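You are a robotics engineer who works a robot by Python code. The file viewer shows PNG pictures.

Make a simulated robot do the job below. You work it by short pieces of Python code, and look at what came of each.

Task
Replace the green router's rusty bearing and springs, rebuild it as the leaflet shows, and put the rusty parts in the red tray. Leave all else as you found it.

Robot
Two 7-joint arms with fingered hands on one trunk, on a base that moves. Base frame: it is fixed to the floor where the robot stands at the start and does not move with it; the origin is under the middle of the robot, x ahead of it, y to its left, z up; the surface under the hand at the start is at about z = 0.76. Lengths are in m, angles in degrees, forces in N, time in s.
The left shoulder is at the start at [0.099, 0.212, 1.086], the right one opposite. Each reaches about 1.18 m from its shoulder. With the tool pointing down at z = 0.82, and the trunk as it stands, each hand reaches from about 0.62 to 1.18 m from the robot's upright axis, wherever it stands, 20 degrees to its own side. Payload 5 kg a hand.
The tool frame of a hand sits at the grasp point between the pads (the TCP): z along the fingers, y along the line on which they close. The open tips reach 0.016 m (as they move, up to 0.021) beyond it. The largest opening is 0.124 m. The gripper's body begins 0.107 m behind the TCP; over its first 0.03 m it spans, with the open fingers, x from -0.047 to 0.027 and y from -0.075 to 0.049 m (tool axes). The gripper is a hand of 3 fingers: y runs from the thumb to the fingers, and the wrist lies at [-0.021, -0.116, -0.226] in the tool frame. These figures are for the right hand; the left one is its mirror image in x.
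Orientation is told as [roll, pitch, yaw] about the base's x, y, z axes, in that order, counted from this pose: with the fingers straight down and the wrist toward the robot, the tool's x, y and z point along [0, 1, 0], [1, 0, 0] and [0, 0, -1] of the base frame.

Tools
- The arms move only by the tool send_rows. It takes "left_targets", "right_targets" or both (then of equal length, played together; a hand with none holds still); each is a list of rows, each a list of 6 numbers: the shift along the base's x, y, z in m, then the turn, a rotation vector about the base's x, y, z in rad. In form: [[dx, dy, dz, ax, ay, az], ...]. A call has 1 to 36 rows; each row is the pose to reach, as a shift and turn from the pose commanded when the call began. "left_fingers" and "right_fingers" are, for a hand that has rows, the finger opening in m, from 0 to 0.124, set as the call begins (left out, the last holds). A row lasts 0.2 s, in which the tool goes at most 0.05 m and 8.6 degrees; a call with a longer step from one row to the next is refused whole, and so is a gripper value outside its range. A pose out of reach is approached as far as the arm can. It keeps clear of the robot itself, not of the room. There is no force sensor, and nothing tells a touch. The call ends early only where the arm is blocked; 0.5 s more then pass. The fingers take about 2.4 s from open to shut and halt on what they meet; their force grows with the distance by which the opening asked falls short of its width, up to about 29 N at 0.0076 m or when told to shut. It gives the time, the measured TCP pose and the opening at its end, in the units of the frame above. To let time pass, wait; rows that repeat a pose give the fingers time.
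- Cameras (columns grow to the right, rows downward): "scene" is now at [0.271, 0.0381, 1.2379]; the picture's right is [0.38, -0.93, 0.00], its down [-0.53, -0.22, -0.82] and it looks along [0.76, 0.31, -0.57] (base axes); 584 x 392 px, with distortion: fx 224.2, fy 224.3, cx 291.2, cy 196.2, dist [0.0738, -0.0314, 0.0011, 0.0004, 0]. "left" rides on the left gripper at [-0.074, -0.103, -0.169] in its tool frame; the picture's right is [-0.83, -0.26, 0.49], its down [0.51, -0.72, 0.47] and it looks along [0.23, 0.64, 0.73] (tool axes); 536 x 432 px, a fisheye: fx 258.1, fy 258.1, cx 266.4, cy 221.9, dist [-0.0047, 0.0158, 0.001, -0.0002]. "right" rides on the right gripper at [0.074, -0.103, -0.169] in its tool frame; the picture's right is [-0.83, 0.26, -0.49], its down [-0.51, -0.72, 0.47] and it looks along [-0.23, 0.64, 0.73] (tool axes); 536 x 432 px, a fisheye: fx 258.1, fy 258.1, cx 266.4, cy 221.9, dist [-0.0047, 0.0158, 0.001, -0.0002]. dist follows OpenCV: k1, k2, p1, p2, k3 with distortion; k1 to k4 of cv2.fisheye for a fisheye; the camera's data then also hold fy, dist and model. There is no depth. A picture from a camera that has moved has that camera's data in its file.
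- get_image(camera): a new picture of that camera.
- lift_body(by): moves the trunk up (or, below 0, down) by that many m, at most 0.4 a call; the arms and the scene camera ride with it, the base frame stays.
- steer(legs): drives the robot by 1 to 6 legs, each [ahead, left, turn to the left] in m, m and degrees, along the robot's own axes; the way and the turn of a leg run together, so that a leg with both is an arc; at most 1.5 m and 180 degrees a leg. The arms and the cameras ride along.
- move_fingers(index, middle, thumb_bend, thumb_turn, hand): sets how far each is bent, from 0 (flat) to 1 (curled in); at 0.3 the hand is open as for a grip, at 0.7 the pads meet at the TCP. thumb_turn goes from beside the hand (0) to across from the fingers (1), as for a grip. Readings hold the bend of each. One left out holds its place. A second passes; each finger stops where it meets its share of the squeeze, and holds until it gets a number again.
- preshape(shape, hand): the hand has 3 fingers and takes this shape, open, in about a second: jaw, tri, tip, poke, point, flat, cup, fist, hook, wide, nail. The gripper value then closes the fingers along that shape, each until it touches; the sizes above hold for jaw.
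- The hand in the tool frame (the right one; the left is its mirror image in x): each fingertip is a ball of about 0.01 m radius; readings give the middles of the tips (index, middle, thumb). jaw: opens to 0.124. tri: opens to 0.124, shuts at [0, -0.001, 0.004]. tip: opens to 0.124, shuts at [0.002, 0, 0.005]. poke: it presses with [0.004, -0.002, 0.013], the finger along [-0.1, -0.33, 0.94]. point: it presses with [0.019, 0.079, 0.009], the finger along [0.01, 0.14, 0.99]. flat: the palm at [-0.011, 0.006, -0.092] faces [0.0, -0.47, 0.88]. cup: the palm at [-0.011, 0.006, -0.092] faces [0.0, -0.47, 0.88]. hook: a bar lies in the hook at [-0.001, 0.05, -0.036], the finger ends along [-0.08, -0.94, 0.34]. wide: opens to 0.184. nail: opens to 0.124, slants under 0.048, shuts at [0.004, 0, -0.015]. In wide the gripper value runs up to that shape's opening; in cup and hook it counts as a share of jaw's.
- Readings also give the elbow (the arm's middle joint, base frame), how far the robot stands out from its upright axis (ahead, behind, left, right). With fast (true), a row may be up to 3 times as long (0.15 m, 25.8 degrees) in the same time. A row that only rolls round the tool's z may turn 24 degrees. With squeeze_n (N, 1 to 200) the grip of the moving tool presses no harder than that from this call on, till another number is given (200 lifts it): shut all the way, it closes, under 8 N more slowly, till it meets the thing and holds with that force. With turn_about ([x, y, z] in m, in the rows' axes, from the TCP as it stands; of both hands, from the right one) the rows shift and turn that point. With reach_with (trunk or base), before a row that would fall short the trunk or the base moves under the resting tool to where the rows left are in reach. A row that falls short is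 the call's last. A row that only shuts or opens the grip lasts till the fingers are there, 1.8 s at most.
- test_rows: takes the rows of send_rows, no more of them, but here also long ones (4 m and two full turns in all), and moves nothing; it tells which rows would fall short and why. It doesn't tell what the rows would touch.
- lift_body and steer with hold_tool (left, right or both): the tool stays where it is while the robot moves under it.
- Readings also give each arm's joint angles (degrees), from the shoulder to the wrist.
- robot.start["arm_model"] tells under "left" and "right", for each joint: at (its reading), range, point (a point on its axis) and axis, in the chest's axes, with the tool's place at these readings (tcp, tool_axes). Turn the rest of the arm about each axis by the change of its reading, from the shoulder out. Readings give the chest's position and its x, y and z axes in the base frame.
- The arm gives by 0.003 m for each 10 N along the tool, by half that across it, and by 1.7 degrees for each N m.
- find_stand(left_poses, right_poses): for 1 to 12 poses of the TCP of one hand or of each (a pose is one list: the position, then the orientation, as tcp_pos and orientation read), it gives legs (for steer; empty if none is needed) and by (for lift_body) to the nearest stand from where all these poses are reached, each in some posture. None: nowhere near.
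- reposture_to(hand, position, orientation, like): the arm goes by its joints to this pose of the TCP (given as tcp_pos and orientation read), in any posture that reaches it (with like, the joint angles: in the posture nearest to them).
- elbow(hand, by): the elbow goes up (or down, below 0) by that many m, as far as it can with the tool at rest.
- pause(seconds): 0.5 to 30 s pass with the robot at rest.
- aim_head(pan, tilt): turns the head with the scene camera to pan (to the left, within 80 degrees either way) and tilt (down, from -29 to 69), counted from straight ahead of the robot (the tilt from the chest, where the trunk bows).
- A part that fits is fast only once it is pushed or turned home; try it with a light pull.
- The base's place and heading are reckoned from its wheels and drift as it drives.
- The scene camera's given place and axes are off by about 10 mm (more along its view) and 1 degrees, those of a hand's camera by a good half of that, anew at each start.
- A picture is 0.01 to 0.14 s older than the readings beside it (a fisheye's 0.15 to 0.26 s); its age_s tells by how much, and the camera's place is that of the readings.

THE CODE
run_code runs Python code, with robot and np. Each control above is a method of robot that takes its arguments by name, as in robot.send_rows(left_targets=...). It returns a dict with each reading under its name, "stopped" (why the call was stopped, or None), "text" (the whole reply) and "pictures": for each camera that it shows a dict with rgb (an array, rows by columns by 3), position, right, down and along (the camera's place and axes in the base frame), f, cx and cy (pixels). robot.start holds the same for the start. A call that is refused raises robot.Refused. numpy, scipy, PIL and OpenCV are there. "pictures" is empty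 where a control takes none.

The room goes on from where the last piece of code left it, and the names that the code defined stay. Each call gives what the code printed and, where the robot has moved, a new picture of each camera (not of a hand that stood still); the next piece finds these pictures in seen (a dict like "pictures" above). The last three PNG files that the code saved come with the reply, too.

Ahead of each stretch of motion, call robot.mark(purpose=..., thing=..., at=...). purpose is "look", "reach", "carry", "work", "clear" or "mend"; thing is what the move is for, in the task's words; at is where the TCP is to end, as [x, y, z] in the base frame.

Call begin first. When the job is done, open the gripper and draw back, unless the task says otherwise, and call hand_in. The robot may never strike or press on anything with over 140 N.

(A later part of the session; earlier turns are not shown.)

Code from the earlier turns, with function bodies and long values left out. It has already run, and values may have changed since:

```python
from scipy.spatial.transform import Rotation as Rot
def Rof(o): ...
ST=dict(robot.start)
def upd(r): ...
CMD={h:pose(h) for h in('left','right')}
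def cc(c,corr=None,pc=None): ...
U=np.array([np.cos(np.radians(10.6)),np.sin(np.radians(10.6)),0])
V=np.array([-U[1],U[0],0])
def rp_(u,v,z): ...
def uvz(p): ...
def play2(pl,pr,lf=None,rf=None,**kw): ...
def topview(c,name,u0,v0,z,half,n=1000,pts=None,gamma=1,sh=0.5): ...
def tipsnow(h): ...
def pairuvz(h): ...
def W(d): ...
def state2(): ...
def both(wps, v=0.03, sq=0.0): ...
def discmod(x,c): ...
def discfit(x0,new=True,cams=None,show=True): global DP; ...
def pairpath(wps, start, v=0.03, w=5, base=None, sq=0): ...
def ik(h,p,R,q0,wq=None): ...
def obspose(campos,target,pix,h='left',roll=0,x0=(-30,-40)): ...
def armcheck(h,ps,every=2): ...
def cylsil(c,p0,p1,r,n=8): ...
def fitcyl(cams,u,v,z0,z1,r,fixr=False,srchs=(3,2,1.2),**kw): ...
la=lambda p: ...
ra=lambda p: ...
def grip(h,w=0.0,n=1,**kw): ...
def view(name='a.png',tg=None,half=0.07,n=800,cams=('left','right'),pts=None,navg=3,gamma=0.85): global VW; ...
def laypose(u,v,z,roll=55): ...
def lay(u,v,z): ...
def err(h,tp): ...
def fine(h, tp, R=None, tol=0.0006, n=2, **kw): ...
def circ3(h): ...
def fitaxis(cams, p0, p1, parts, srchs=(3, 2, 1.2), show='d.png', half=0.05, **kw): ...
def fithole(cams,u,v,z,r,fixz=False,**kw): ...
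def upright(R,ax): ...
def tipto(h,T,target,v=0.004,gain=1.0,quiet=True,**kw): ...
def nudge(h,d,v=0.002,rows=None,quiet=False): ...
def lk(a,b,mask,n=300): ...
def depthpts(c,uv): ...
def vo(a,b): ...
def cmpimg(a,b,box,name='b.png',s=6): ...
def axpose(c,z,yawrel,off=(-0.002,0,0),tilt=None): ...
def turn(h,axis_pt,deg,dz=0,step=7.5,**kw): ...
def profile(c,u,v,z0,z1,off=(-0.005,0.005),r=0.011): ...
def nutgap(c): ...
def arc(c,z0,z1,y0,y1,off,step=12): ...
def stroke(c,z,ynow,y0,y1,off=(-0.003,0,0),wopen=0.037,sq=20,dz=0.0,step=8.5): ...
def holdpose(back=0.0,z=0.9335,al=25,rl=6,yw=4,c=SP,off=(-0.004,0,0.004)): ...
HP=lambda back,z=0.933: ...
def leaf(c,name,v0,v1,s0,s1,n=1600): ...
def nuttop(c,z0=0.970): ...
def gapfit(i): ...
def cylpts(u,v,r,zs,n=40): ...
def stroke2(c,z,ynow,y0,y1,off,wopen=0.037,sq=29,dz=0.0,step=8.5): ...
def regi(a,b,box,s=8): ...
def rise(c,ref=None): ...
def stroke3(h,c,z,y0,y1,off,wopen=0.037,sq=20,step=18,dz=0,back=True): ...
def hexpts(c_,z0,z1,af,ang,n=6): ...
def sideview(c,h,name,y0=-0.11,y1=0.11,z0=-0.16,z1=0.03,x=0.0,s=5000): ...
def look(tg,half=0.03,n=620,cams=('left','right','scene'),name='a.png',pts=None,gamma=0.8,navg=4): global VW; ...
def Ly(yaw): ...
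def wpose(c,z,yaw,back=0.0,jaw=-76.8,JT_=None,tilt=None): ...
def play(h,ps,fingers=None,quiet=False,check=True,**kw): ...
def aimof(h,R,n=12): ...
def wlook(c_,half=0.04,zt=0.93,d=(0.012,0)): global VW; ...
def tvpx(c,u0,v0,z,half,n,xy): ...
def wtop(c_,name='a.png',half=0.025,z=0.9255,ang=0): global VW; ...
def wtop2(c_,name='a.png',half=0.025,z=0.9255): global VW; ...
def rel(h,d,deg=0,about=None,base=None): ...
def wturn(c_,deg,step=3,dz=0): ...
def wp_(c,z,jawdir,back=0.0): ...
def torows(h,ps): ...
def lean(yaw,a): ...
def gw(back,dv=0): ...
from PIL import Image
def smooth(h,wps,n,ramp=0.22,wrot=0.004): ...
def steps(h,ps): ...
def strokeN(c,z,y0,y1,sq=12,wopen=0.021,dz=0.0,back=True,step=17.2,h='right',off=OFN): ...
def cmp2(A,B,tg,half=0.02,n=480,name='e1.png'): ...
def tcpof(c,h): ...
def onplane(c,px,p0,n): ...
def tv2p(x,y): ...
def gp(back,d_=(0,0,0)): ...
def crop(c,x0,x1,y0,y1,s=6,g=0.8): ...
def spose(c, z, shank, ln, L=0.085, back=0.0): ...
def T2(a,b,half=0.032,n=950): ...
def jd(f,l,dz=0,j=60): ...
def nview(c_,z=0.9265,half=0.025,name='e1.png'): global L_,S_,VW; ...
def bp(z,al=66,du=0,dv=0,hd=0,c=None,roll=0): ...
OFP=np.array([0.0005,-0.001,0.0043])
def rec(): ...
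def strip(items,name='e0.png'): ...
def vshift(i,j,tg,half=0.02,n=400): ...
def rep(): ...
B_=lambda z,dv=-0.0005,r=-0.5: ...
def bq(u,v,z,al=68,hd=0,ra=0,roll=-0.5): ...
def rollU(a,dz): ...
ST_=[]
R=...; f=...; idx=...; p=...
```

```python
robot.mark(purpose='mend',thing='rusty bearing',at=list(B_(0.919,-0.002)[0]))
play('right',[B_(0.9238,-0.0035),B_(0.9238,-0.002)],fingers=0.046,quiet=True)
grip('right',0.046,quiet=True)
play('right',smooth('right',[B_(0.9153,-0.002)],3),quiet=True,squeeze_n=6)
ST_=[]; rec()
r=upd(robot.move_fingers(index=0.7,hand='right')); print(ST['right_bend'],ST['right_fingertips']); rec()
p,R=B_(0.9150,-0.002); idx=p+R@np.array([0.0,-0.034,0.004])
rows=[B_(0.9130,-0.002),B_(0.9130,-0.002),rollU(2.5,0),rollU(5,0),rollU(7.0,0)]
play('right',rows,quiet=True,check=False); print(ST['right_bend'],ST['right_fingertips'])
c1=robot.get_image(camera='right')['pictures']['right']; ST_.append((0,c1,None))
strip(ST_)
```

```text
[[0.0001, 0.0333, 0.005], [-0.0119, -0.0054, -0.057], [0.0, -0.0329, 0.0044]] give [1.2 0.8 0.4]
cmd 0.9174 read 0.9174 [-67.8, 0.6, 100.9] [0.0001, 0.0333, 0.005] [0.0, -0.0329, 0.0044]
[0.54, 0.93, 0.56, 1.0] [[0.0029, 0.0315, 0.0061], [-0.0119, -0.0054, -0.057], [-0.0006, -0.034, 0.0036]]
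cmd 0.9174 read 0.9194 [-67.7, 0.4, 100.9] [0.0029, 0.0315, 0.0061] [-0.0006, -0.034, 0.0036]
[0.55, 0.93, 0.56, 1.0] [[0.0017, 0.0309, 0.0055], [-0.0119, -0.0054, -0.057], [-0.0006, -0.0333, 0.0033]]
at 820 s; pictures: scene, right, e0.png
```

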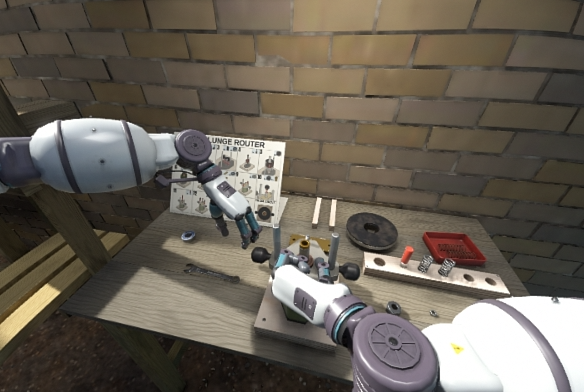

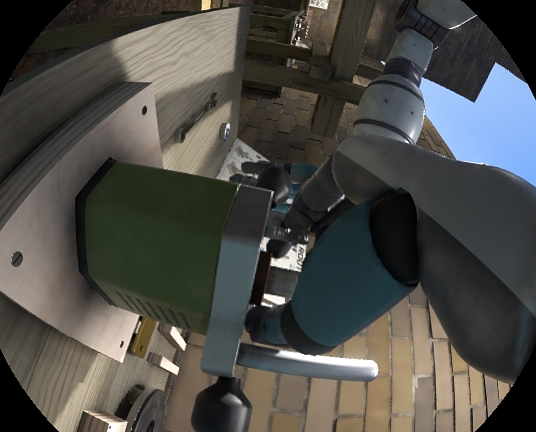

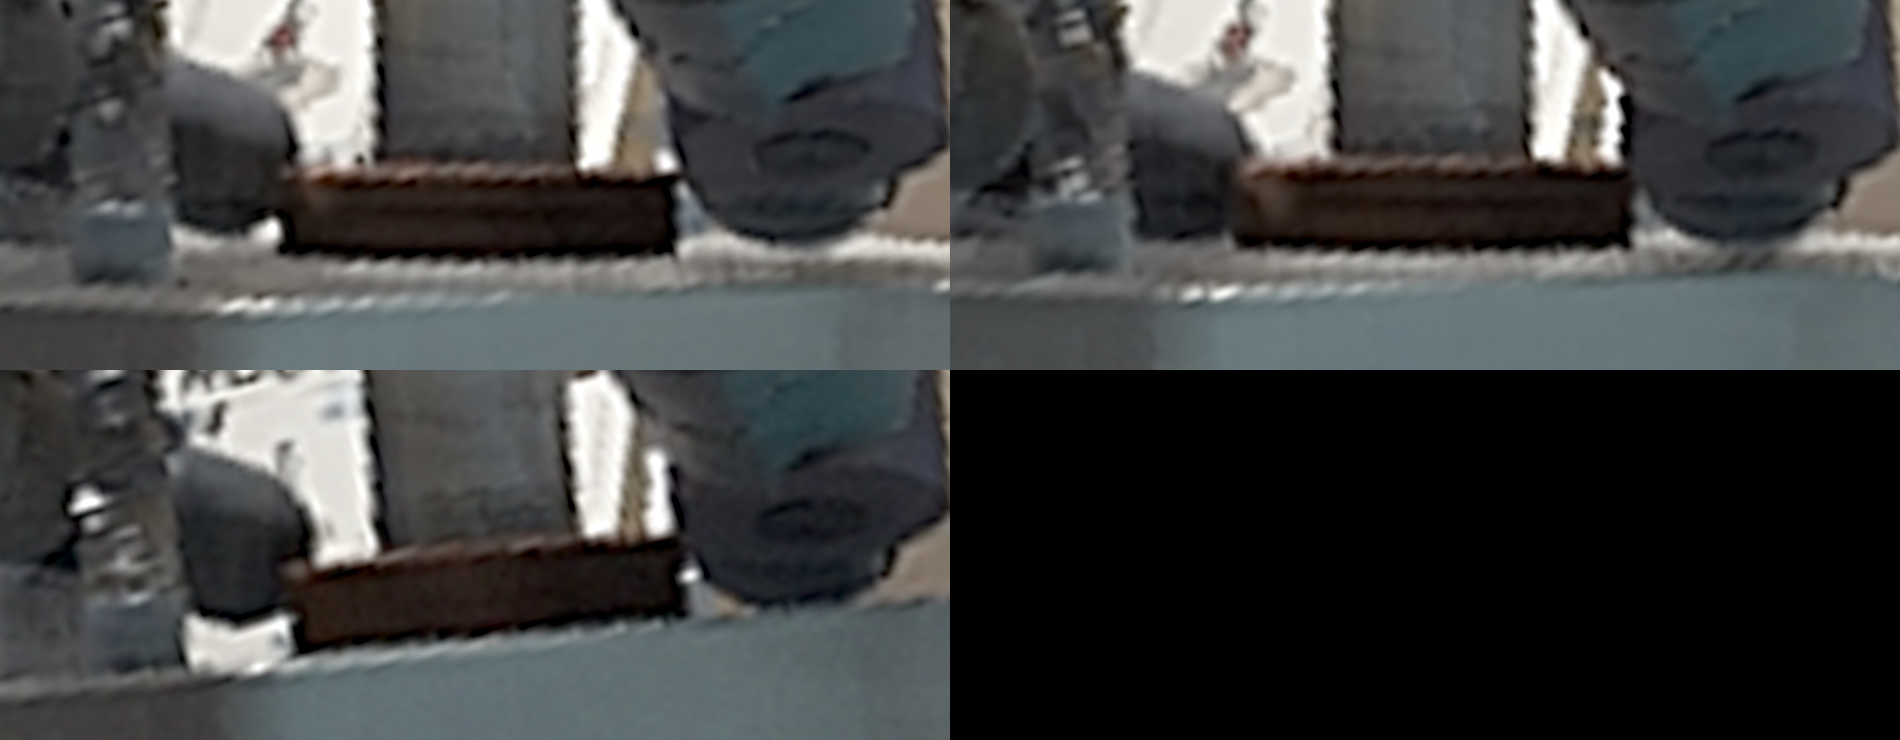

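```python
robot.mark(purpose='mend',thing='rusty bearing',at=list(B_(0.919,-0.006)[0]))
play('right',[rollU(3.5,0.0003),B_(0.9153,-0.001)],fingers=0.043,quiet=True,squeeze_n=12)
grip('right',0.043,quiet=True)
ST_=[]
play('right',[B_(0.9153,-0.004),B_(0.9153,-0.006),B_(0.9130,-0.006)],quiet=True); rec()
p,R=B_(0.9150,-0.006); idx=p+R@np.array([0.0,-0.032,0.004])
rows=[rollU(2.0,0),rollU(5,0),rollU(7.0,0)]
play('right',rows,quiet=True,check=False); print(ST['right_bend'],ST['right_fingertips'])
c1=robot.get_image(camera='right')['pictures']['right']; ST_.append((0,c1,None))
strip(ST_)
```

```text
[[0.0006, 0.031, 0.0048], [-0.0119, -0.0054, -0.057], [0.0004, -0.0319, 0.0039]] give [0.3 2.1 0.6]
cmd 0.9151 read 0.9173 [-68.2, 0.4, 100.9] [0.0006, 0.0323, 0.0056] [-0.0006, -0.0332, 0.0033]
[0.55, 0.93, 0.56, 1.0] [[0.0006, 0.0323, 0.0056], [-0.0132, -0.0052, -0.0568], [0.0001, -0.0333, 0.0042]]
at 823 s; pictures: scene, right, e0.png
```

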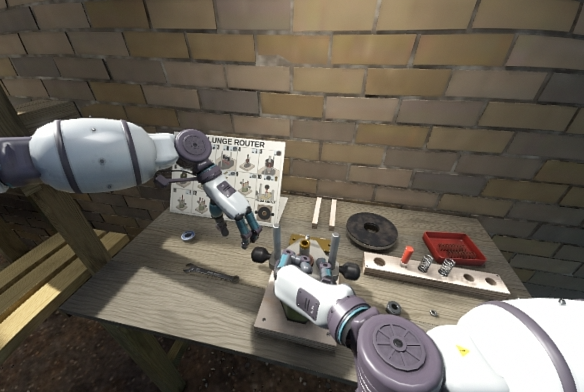

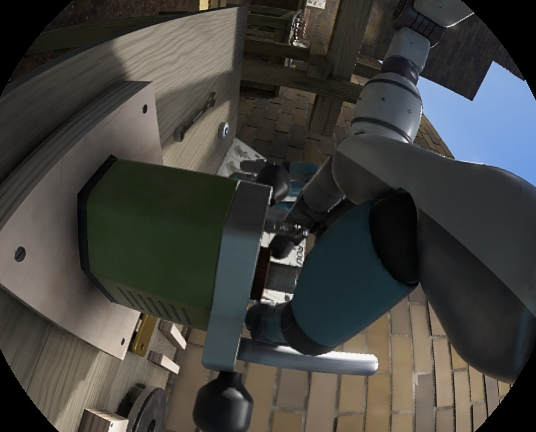

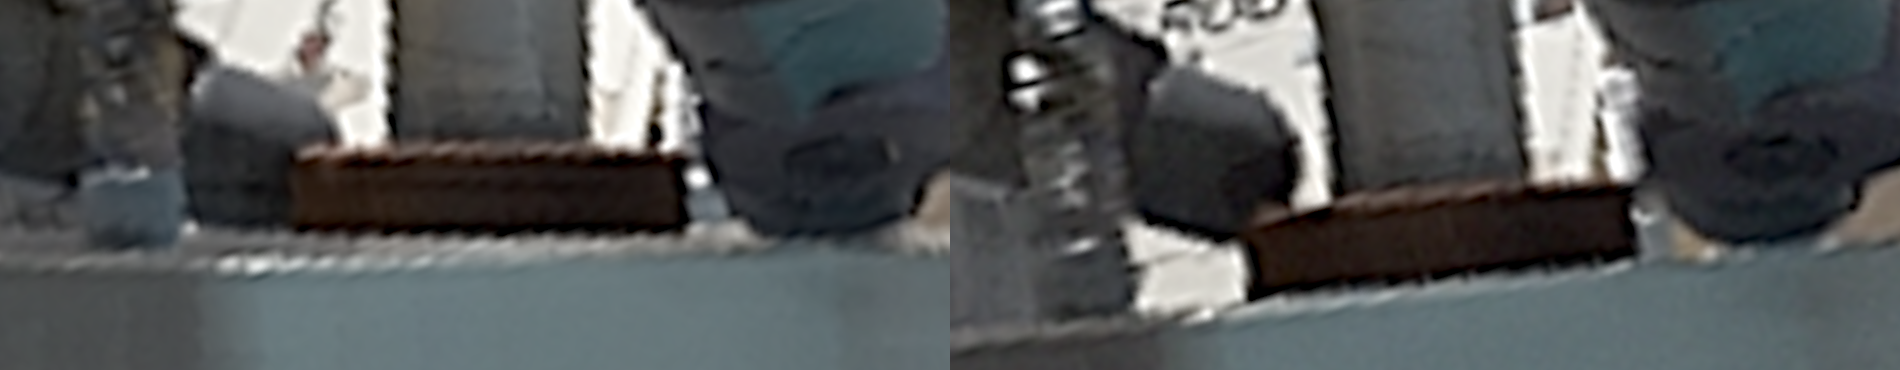

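```python
robot.mark(purpose='mend',thing='rusty bearing',at=list(B_(0.917,-0.002)[0]))
DV=-0.002
play('right',[rollU(3.5,0.0005)[0:2],B_(0.9165,DV),B_(0.9153,DV)],quiet=True,squeeze_n=200)
ST_=[]; rec()
grip('right',0.035,quiet=True,n=2); rec(); print(ST['right_gripper_width'])
strip(ST_)
```

```text
cmd 0.9174 read 0.9178 [-67.9, 0.5, 101.1] [0.0006, 0.0323, 0.0056] [0.0002, -0.0333, 0.0042]
[[0.0011, 0.0265, 0.0054], [-0.0126, -0.005, -0.0656], [0.0001, -0.0275, 0.0027]] give [-0.4  0.7  0.6]
cmd 0.9174 read 0.9180 [-67.8, 0.4, 101.0] [0.0011, 0.0265, 0.0054] [0.0001, -0.0275, 0.0027]
0.036
at 825 s; pictures: scene, right, e0.png
```

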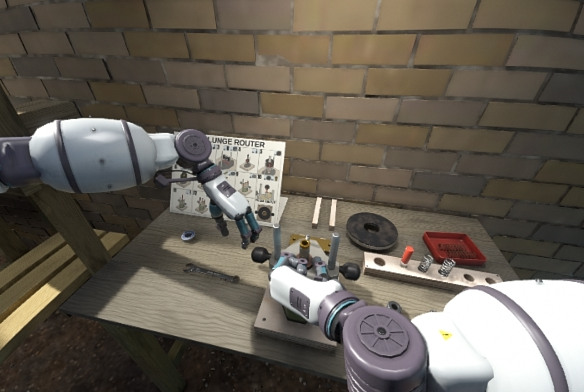

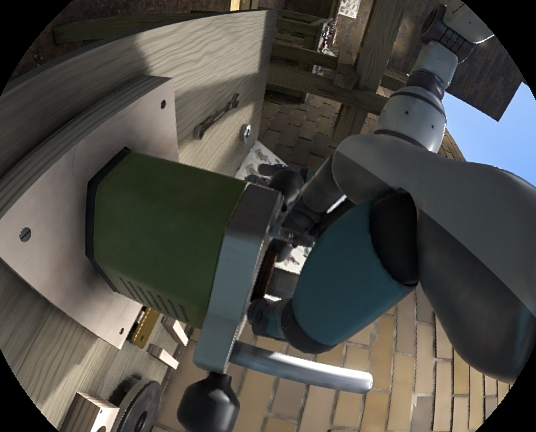

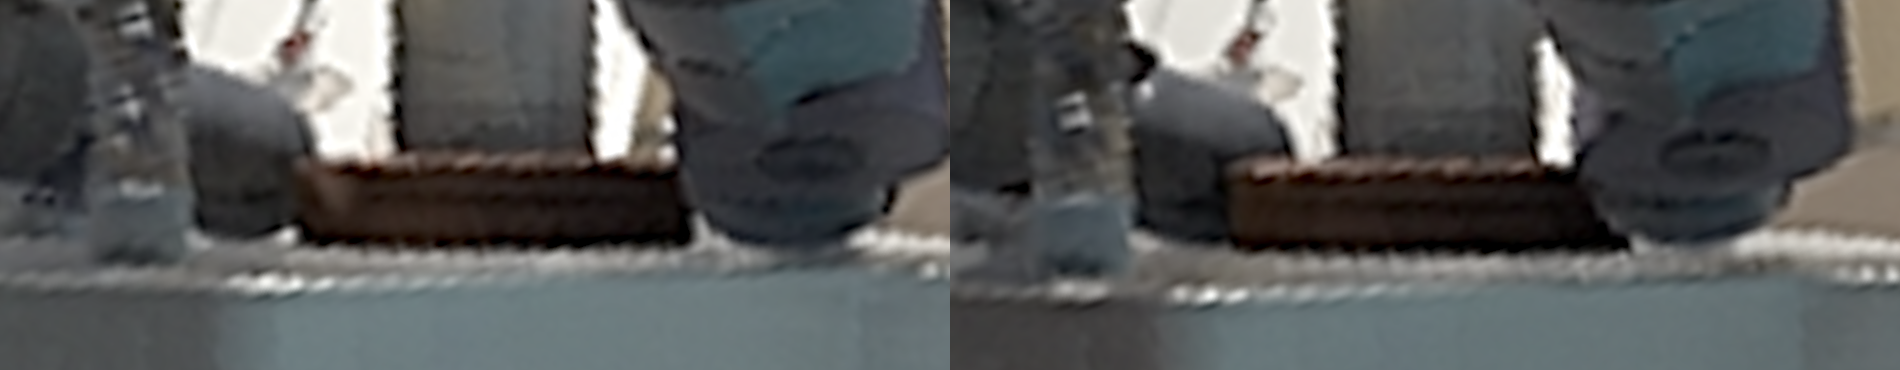

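```python
robot.mark(purpose='work',thing='rusty bearing',at=list(B_(0.92,DV)[0]))
def rolled(P_,a,yp,dz=0,dv=0):
    p,R=P_; c=p+R@np.array([0.0005,yp,0.0045]); Q=Rot.from_rotvec(np.radians(a)*U).as_matrix()
    return c+Q@(p-c)+[0,0,dz]+dv*V,Q@R
A1=B_(0.9235,DV-0.0052); A2=rolled(A1,6.5,0.027,0.0008); A3=(A2[0]+0.0052*V,A2[1])
rows=[B_(0.9125,DV),B_(0.9125,DV),B_(0.9228,DV),A1,A1,A2,A2,A3]
play('right',rows,quiet=True,check=False); print(ST['right_gripper_width'],ST['right_fingertips'])
c1=robot.get_image(camera='right')['pictures']['right']; ST_.append((0,c1,None))
strip(ST_[-2:])
```

```text
0.0355 [[0.0, 0.0285, 0.0049], [-0.0131, -0.0058, -0.057], [-0.0001, -0.029, 0.0044]]
at 827 s; pictures: scene, right, e0.png
```

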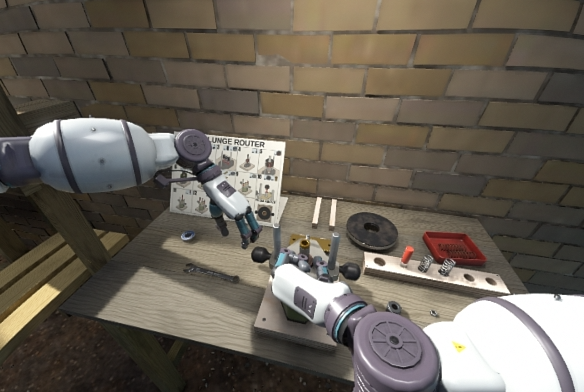

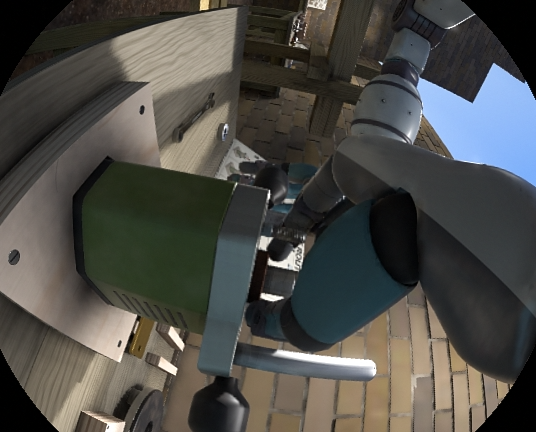

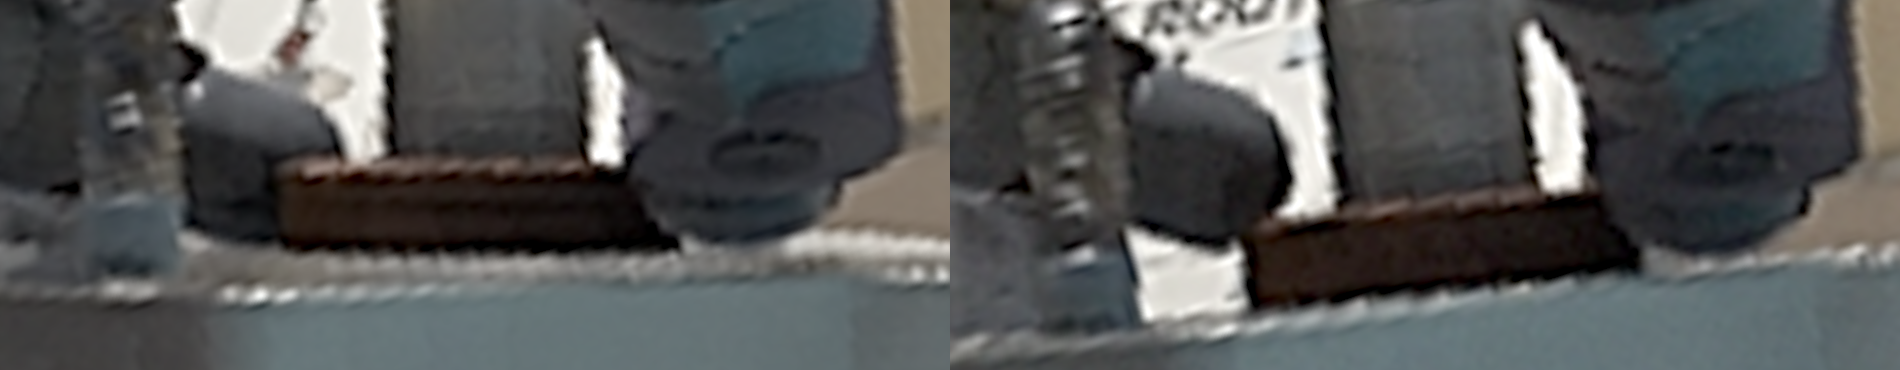

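```python
robot.mark(purpose='mend',thing='rusty bearing',at=list(B_(0.919,-0.007)[0]))
grip('right',0.040,quiet=True)
ST_=[]
play('right',[rolled(B_(0.9153,-0.0015),3,-0.030),B_(0.9153,-0.0015),B_(0.9153,-0.005),B_(0.9153,-0.0072),B_(0.9130,-0.0072)],quiet=True); rec()
A0=B_(0.9150,-0.0072)
play('right',[rolled(A0,2.0,-0.030),rolled(A0,5.0,-0.030)],quiet=True,check=False); print(ST['right_fingertips'])
c1=robot.get_image(camera='right')['pictures']['right']; ST_.append((0,c1,None))
strip(ST_)
```

```text
[[0.0007, 0.0286, 0.0051], [-0.0125, -0.0049, -0.056], [-0.0017, -0.0308, 0.0034]] give [-0.9 -0.3  0.9]
cmd 0.9151 read 0.9177 [-68.1, 0.6, 101.3] [-0.0002, 0.0321, 0.0046] [-0.0017, -0.0308, 0.0034]
[[0.0012, 0.0313, 0.0056], [-0.0123, -0.0059, -0.0652], [-0.0003, -0.0286, 0.0035]]
at 830 s; pictures: scene, right, e0.png
```

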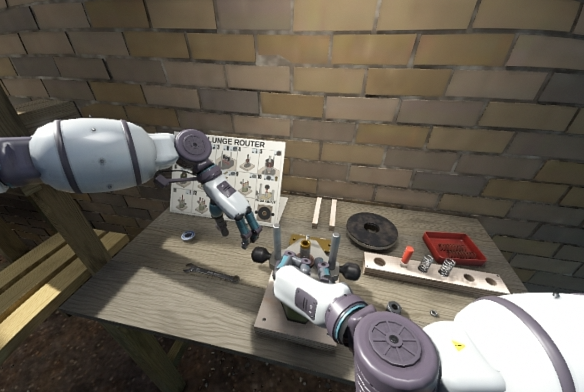

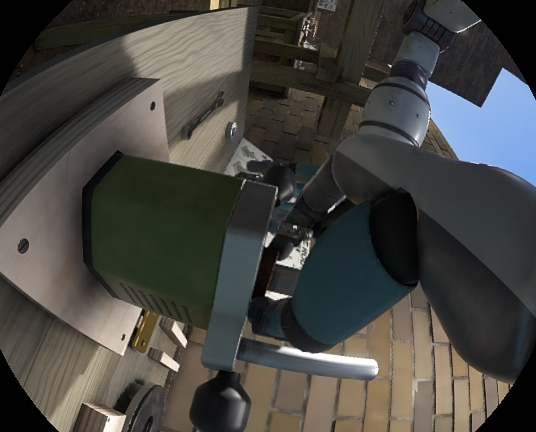

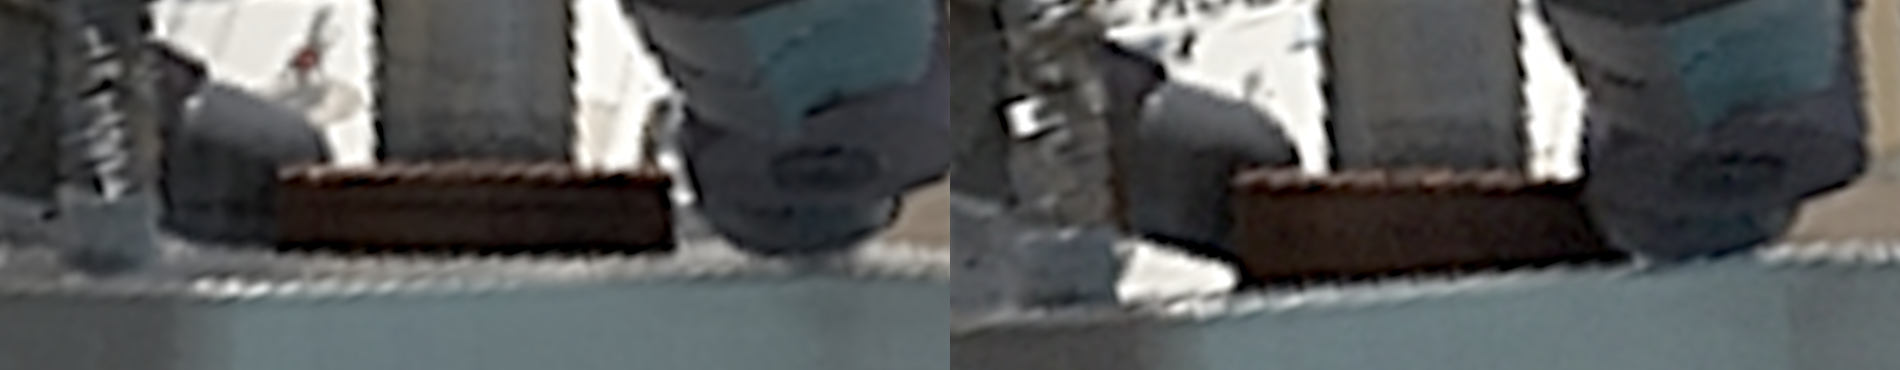

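```python
robot.mark(purpose='reach',thing='rusty bearing',at=list(rp_(0.06,0.05,0.95)))
r=upd(robot.preshape(shape='point',hand='left')); print(ST['left_bend'],ST['left_fingertips'])
TIPL=np.array(ST['left_fingertips'][0])
def lp(r,z,az=-25,hd=-115,pit=12,c=(0.0,0.0),dt=0):
    R=Rof([0,0,10.6+hd])@Rot.from_euler('x',-pit,degrees=True).as_matrix(); a=np.radians(az); h=np.radians(hd)
    return rp_(c[0]+r*np.cos(a)+dt*np.cos(h),c[1]+r*np.sin(a)+dt*np.sin(h),z)-R@TIPL,R
p,R=lp(0.031,0.9155)
for nm,t in (('idx',ST['left_fingertips'][0]),('mid',ST['left_fingertips'][1]),('thumb',ST['left_fingertips'][2]),('cam',[-0.074,-0.103,-0.169]),('wrist',[0.021,-0.116,-0.226]),('body1',[-0.027,0.049,-0.107]),('body2',[-0.027,-0.075,-0.107]),('thb',[-0.035,-0.065,-0.06])):
    print(nm,uvz(p+R@np.array(t)))
wps=[lp(0.045,0.93,dt=-0.10,pit=4,hd=-108),lp(0.038,0.965,dt=-0.03,pit=10),lp(0.036,0.95),lp(0.036,0.93)]
ps=smooth('left',wps,12); print(steps('left',ps)); print(robot.test_rows(left_targets=torows('left',ps))['text']); armcheck('left',ps,3)
for p,R in ps: print(uvz(p+R@TIPL),uvz(p+R@np.array(ST['left_fingertips'][1])),uvz(p+R@np.array(ST['left_fingertips'][2])))
VW=look(rp_(0.05,0.1,0.9),half=0.16,n=640,name='e1.png')
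```

```text
[0.25, 0.96, 1.0, 0.66] [[-0.0191, 0.0831, -0.0025], [0.0142, -0.0091, -0.0631], [-0.0238, 0.039, -0.0329]]
idx [ 0.0281 -0.0131  0.9155]
mid [0.1017 0.066  0.9556]
thumb [0.0447 0.0337 0.9361]
cam [0.0699 0.2065 1.0397]
wrist [0.1664 0.1886 1.0927]
body1 [0.0442 0.0402 1.0106]
body2 [0.0955 0.1501 0.9848]
thb [0.08   0.1357 0.941 ]
(np.float64(0.025), np.float64(2.7))
every row is in reach
left fingertips at the last pose, as now bent (base frame): [[0.592, 0.131, 0.929], [0.649, 0.223, 0.97], [0.599, 0.179, 0.951]]
[ 125.   75. -101.  106.  124.  -67.  -74.] 0.0 elb [-0.21  0.57  1.16] wr [0.14 0.31 1.09] tcp [0.09 0.2  0.86]
[127.  70. -99. 102. 129. -70. -73.] 0.0 elb [-0.18  0.55  1.17] wr [0.17 0.28 1.13] tcp [0.11 0.16 0.91]
[127.  66. -97. 102. 134. -71. -74.] 0.0 elb [-0.15  0.53  1.17] wr [0.18 0.23 1.15] tcp [0.11 0.11 0.94]
[124.  63. -96. 104. 137. -67. -75.] 0.0 elb [-0.13  0.51  1.16] wr [0.17 0.19 1.13] tcp [0.08 0.05 0.93]
[123.  62. -97. 104. 136. -65. -76.] 0.0 elb [-0.13  0.51  1.16] wr [0.17 0.19 1.11] tcp [0.08 0.05 0.91]
[0.0477 0.1275 0.8668] [0.104  0.208  0.9271] [0.0548 0.1714 0.8971]
[0.0567 0.1191 0.8817] [0.114  0.1997 0.9407] [0.0642 0.1633 0.9114]
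[0.0665 0.1057 0.9004] [0.1252 0.1866 0.9578] [0.0748 0.1503 0.9293]
[0.0721 0.0911 0.9167] [0.1321 0.1722 0.9724] [0.0811 0.1361 0.9447]
[0.0717 0.0761 0.93  ] [0.1331 0.1573 0.984 ] [0.0815 0.1214 0.9572]
[0.0655 0.0594 0.943 ] [0.1304 0.1399 0.994 ] [0.0772 0.1051 0.9688]
[0.0583 0.0394 0.9549] [0.1265 0.1189 1.0029] [0.0719 0.0854 0.9793]
[0.0506 0.0195 0.9631] [0.1221 0.0978 1.0082] [0.0661 0.0656 0.9861]
[ 0.042  -0.0003  0.9631] [0.1153 0.0779 1.0055] [0.0585 0.0461 0.9848]
[ 0.0326 -0.0152  0.9506] [0.1062 0.0639 0.9908] [0.0493 0.0316 0.9712]
[ 0.0326 -0.0152  0.9353] [0.1062 0.0639 0.9754] [0.0493 0.0316 0.9559]
[ 0.0326 -0.0152  0.93  ] [0.1062 0.0639 0.9701] [0.0493 0.0316 0.9506]
at 832 s; pictures: scene, left, e1.png
```

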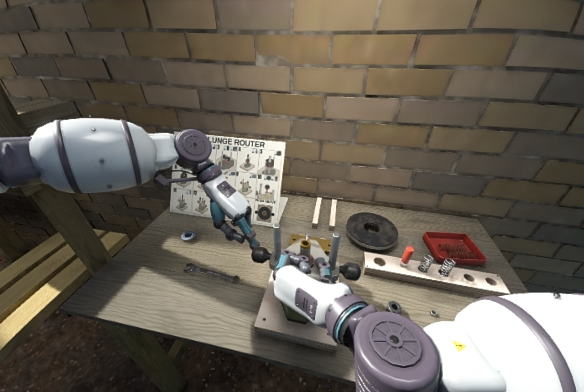

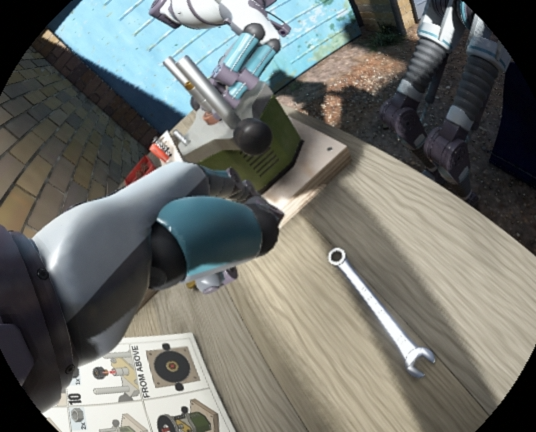

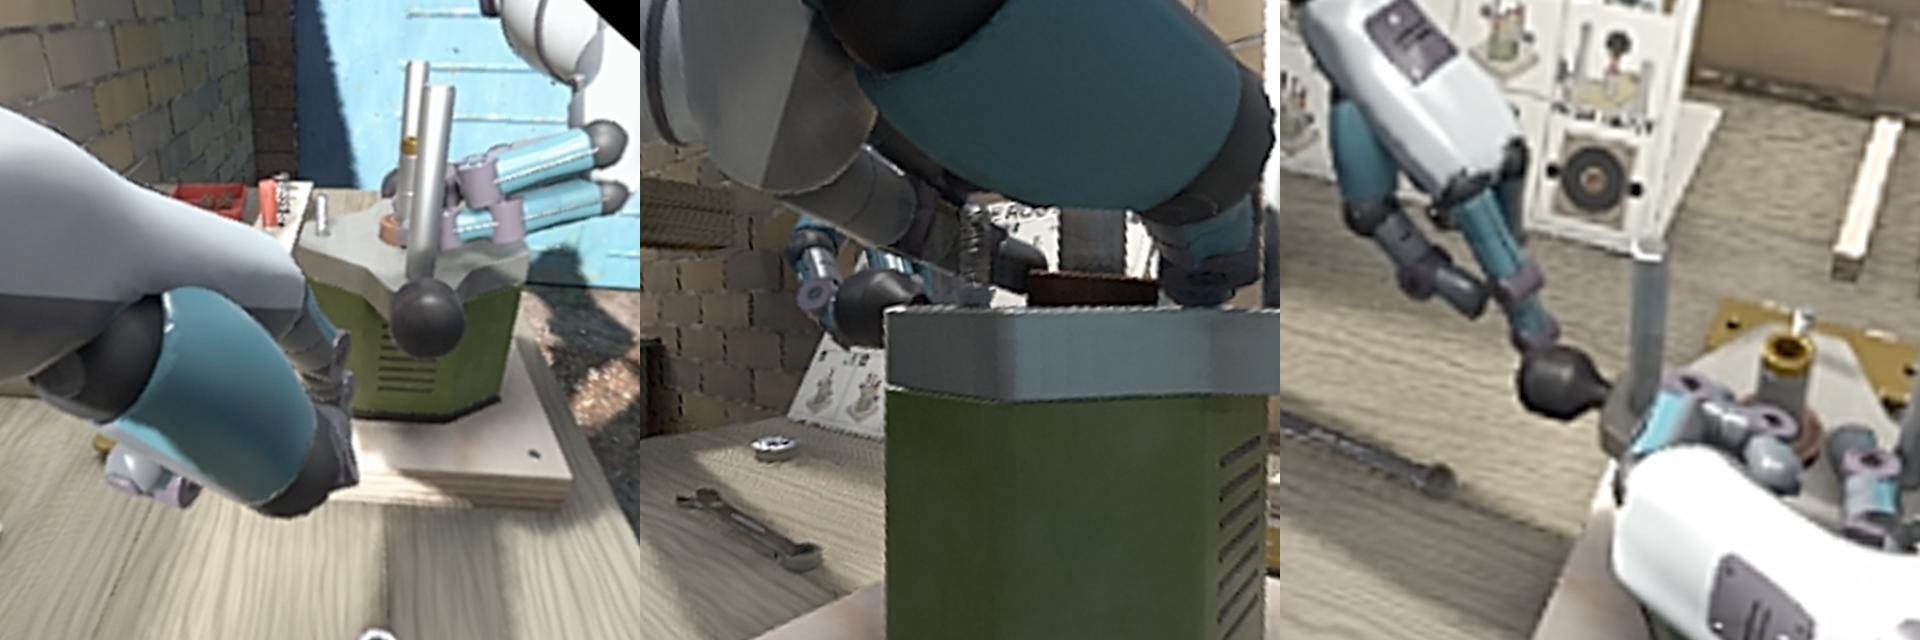

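```python
robot.mark(purpose='reach',thing='rusty bearing',at=list(lp(0.036,0.922,pit=9)[0]))
wps=[lp(0.047,0.93,dt=-0.10,pit=3,hd=-108),lp(0.039,0.962,dt=-0.03,pit=8),lp(0.036,0.948,pit=9),lp(0.036,0.922,pit=9)]
play('left',smooth('left',wps,12))
print([uvz(t) for t in tipsnow('left')])
VW=look(rp_(0.015,-0.005,0.915),half=0.05,n=640,name='e1.png',pts=[tipsnow('left')[0]])
Image.fromarray(topview(cc(VW['scene']),None,0.01,0,0.918,0.06,900,gamma=0.8,sh=0.8)).save('e0.png')
```

```text
left [0.6311, 0.2056, 0.907] [0.0, -8.6, -104.1] w 0.1188 q [123.1, 62.0, -96.7, 104.9, 132.3, -65.5, -73.3] elb [0.3398, 0.6167, 1.1605] t 834.9  
[array([ 0.0364, -0.0104,  0.9185]), array([0.1053, 0.0622, 0.9742]), array([0.0508, 0.0315, 0.9456])]
at 835 s; pictures: scene, left, e1.png, e0.png
```

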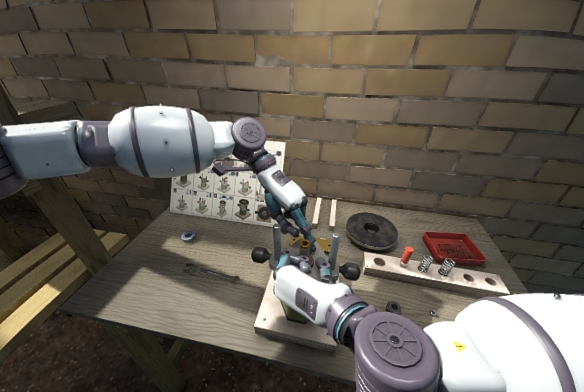

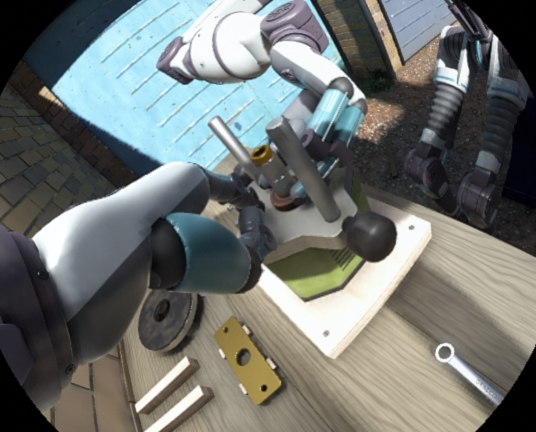

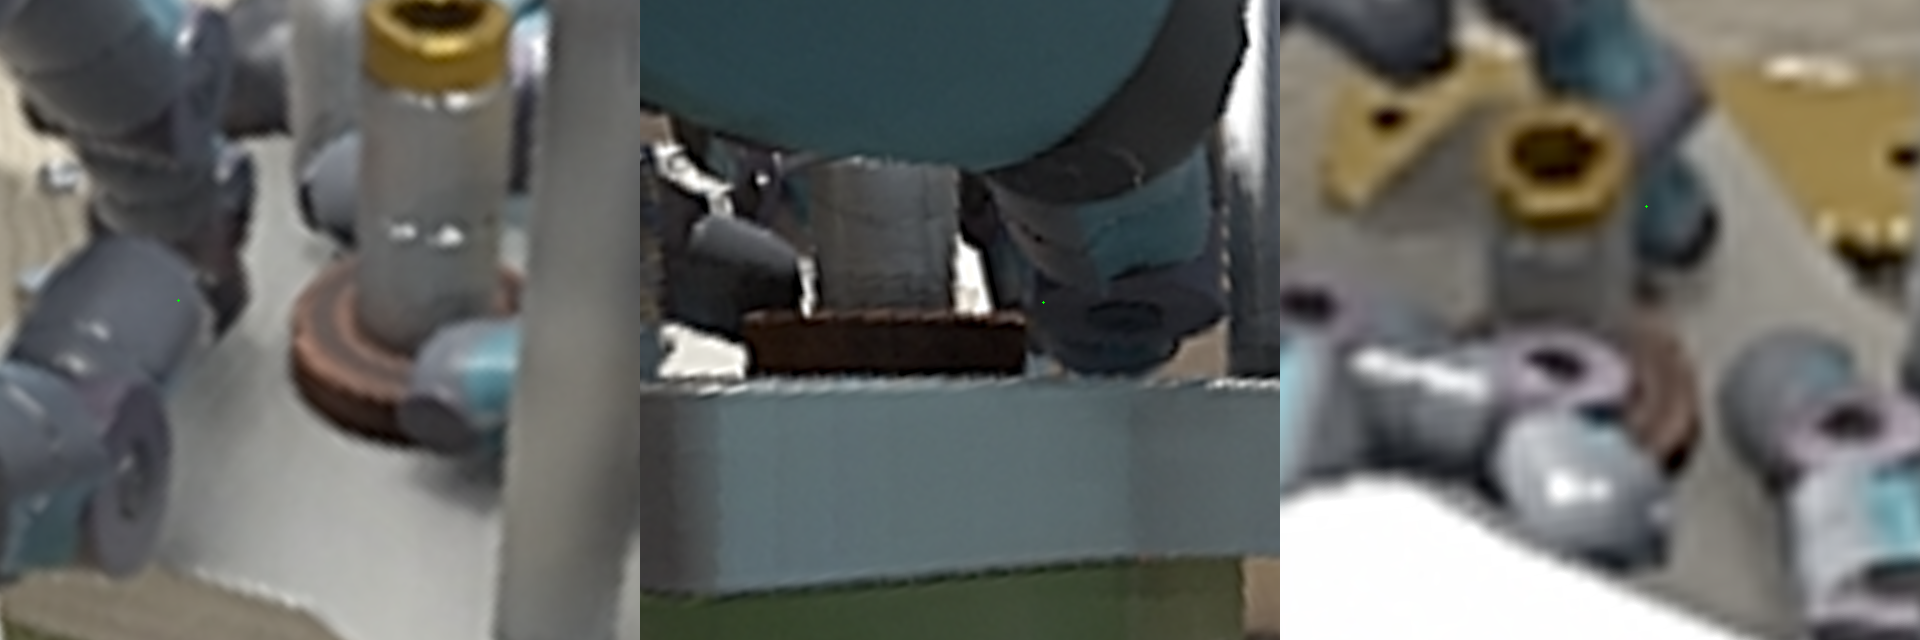

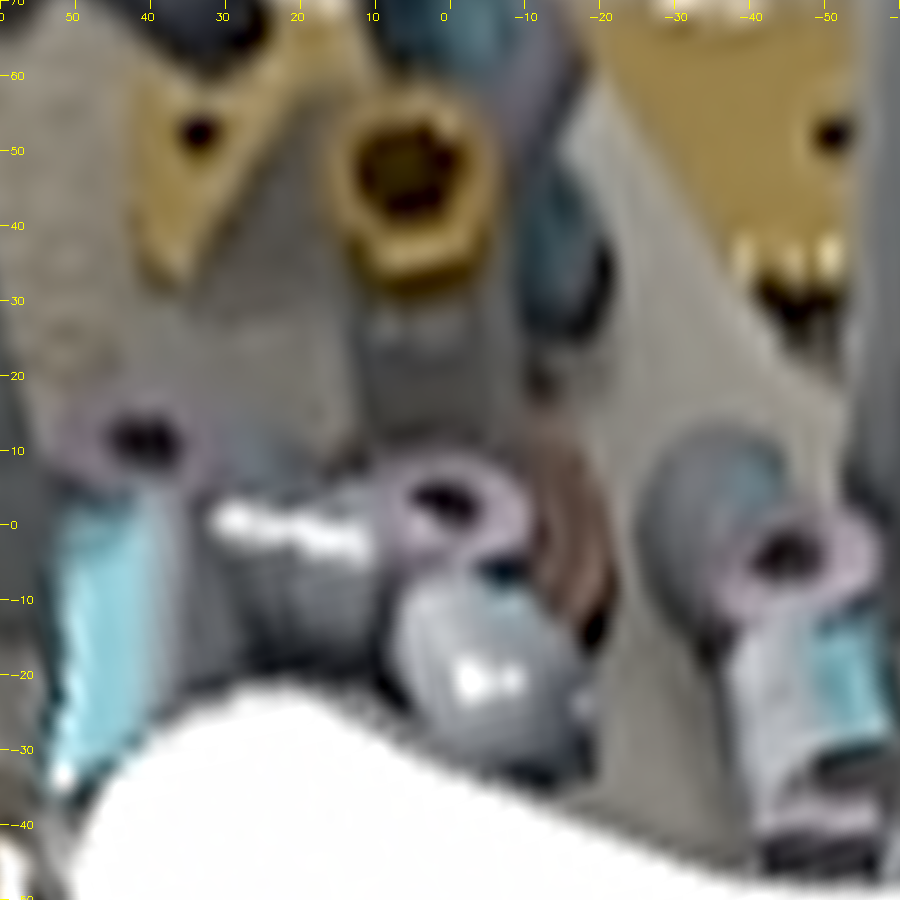

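```python
print(ST['left_fingertips'])
L0=(CMD['left'][0]+W([-0.0060,-0.0023,-0.0015]),CMD['left'][1])
robot.mark(purpose='reach',thing='rusty bearing',at=list(L0[0]))
DV=-0.0012
pr=[rolled(B_(0.9160,-0.004),3,-0.030),B_(0.9160,DV),B_(0.9155,DV)]
pl=[(CMD['left'][0]*(1-t)+L0[0]*t,L0[1]) for t in (0.35,0.75,1.0)]
play2(pl,pr,rf=0.046)
ST_=[]; rec()
grip('right',0.0,squeeze_n=4,quiet=True,n=2); rec()
print([uvz(t) for t in tipsnow('left')])
VW=look(rp_(0.015,-0.005,0.915),half=0.05,n=640,name='e1.png',pts=[tipsnow('left')[0]])
```

```text
[[-0.0186, 0.0763, -0.0001], [0.0137, -0.0091, -0.0693], [-0.023, 0.0368, -0.0335]]
left [0.6247, 0.2018, 0.9048] [0.0, -8.6, -104.2] w 0.1188 q [122.9, 62.2, -96.7, 105.9, 131.9, -64.8, -72.8] elb [0.341, 0.6195, 1.1575] t 835.8  
right [0.5525, 0.1415, 0.9172] [-68.0, 0.6, 100.8] w 0.0452 q [116.0, 30.2, -107.5, 140.5, -4.2, -61.5, 13.6] elb [0.5128, -0.4226, 1.1034] t 835.8  
cmd 0.9176 read 0.9172 [-68.0, 0.6, 100.8] [0.0004, 0.0322, 0.0047] [-0.0011, -0.0346, 0.003]
[[0.0007, 0.0264, 0.0069], [-0.0118, -0.0043, -0.0566], [0.0, -0.0335, 0.0033]] give [-0.2  2.3  1.5]
cmd 0.9176 read 0.9191 [-68.0, 0.5, 100.9] [0.0007, 0.0264, 0.0069] [0.0, -0.0335, 0.0033]
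[array([ 0.0295, -0.0122,  0.9167]), array([0.0984, 0.0605, 0.9723]), array([0.0439, 0.0297, 0.9439])]
at 837 s; pictures: scene, right, left, e1.png
```

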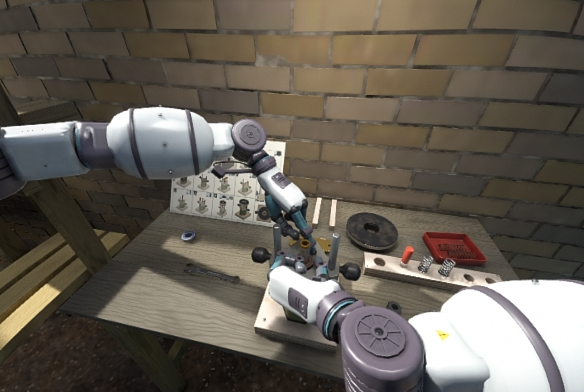

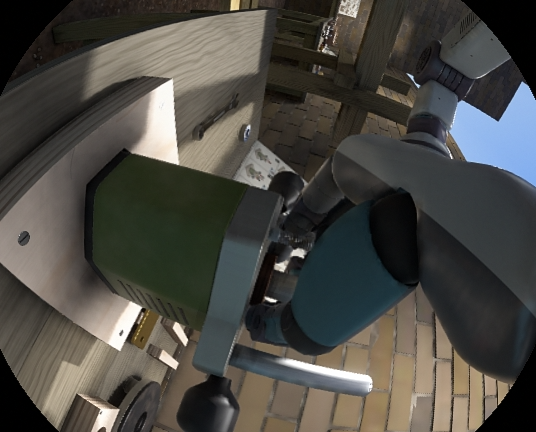

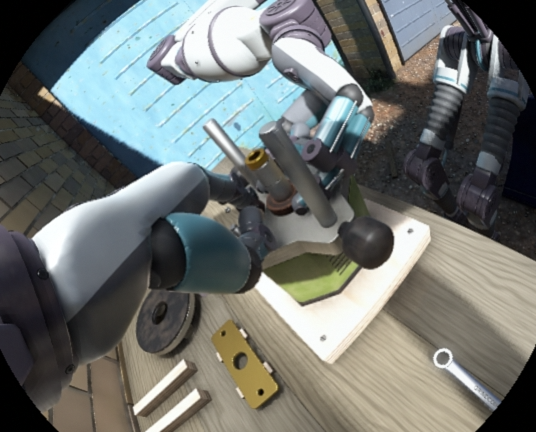

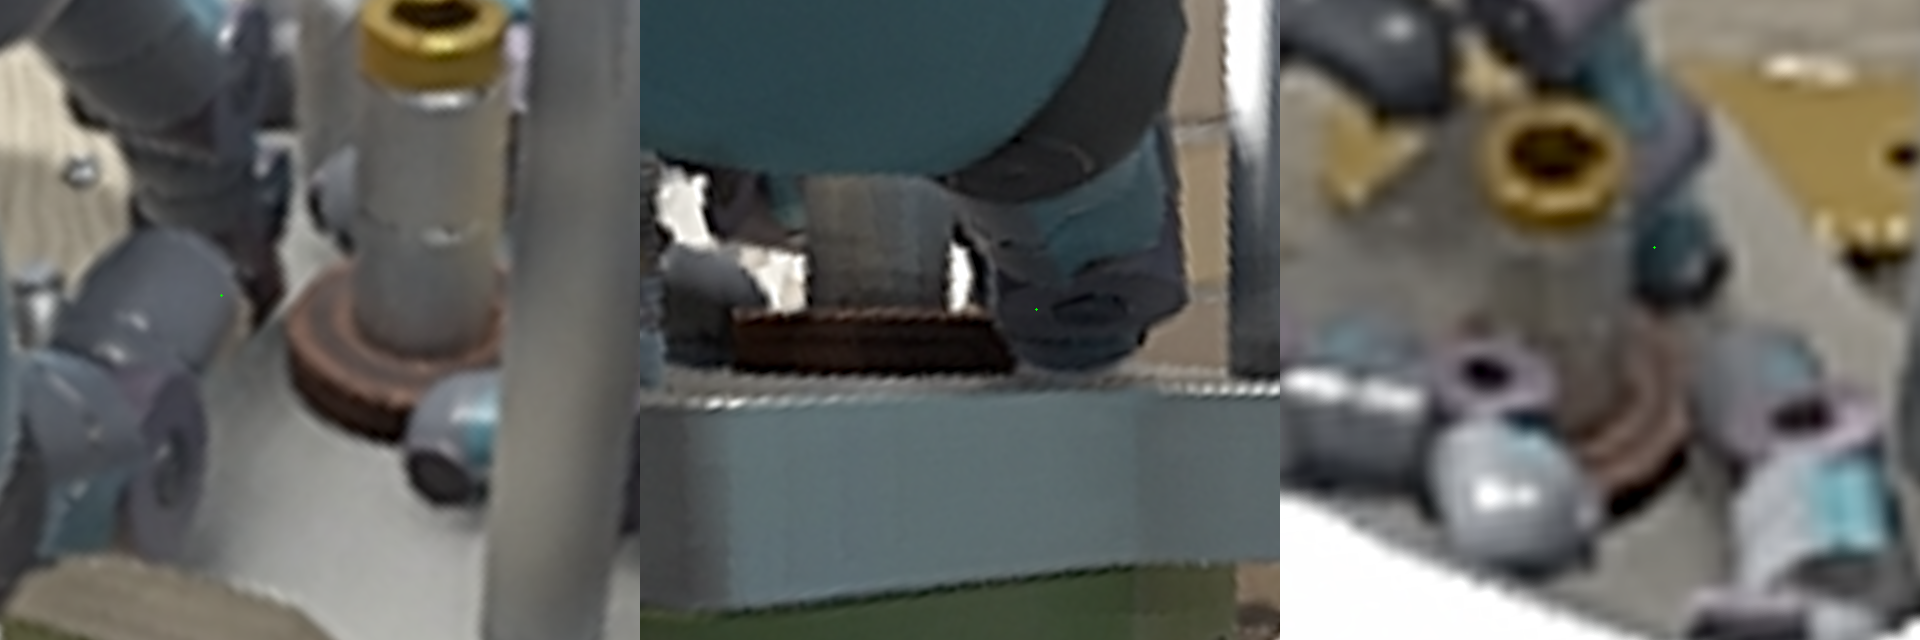

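```python
robot.mark(purpose='work',thing='rusty bearing',at=list(B_(0.924,DV)[0]))
for k in range(3):
    f=ST['right_fingertips']
    if f[0][1]-f[2][1]<0.0585: break
    play('right',[B_(0.9162,DV)]*2,quiet=True); print('wait',ST['right_fingertips'])
f=ST['right_fingertips']
if f[0][1]-f[2][1]<0.0585:
    din=W([-np.cos(np.radians(-22)),-np.sin(np.radians(-22)),0])
    L1=(L0[0]+0.0065*din+[0,0,0.0005],L0[1])
    pr=[B_(0.9125,DV),B_(0.9125,DV),B_(0.9195,DV),B_(0.9245,DV),bp(0.9245,68,-0.0018,DV,roll=-0.5)]
    pl=[L0,L0,L0,L0,L1]
    play2(pl,pr); print(ST['right_fingertips'],ST['left_fingertips'])
    rec(); strip(ST_)
    VW=look(rp_(0.015,-0.005,0.915),half=0.05,n=640,name='e1.png')
```

```text
wait [[0.0, 0.0262, 0.0044], [-0.0124, -0.0046, -0.0633], [0.0002, -0.0311, 0.0052]]
left [0.618, 0.2049, 0.9053] [0.1, -8.6, -103.9] w 0.1188 q [123.5, 63.1, -97.5, 107.1, 131.8, -64.2, -72.5] elb [0.336, 0.6209, 1.1606] t 838.8  
right [0.5505, 0.1418, 0.9264] [-68.0, 0.4, 100.9] w 0.0359 q [117.3, 30.2, -107.4, 141.0, -3.0, -61.8, 14.0] elb [0.5146, -0.4221, 1.1133] t 838.8  
[[0.0, 0.0262, 0.0044], [-0.0122, -0.0046, -0.0654], [-0.0004, -0.0297, 0.0041]] [[-0.017, 0.0768, 0.0003], [0.0137, -0.0091, -0.0693], [-0.023, 0.0368, -0.0335]]
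cmd 0.9266 read 0.9264 [-68.0, 0.4, 100.9] [0.0, 0.0262, 0.0044] [-0.0004, -0.0297, 0.0041]
at 839 s; pictures: scene, right, left, e0.png, e1.png
```

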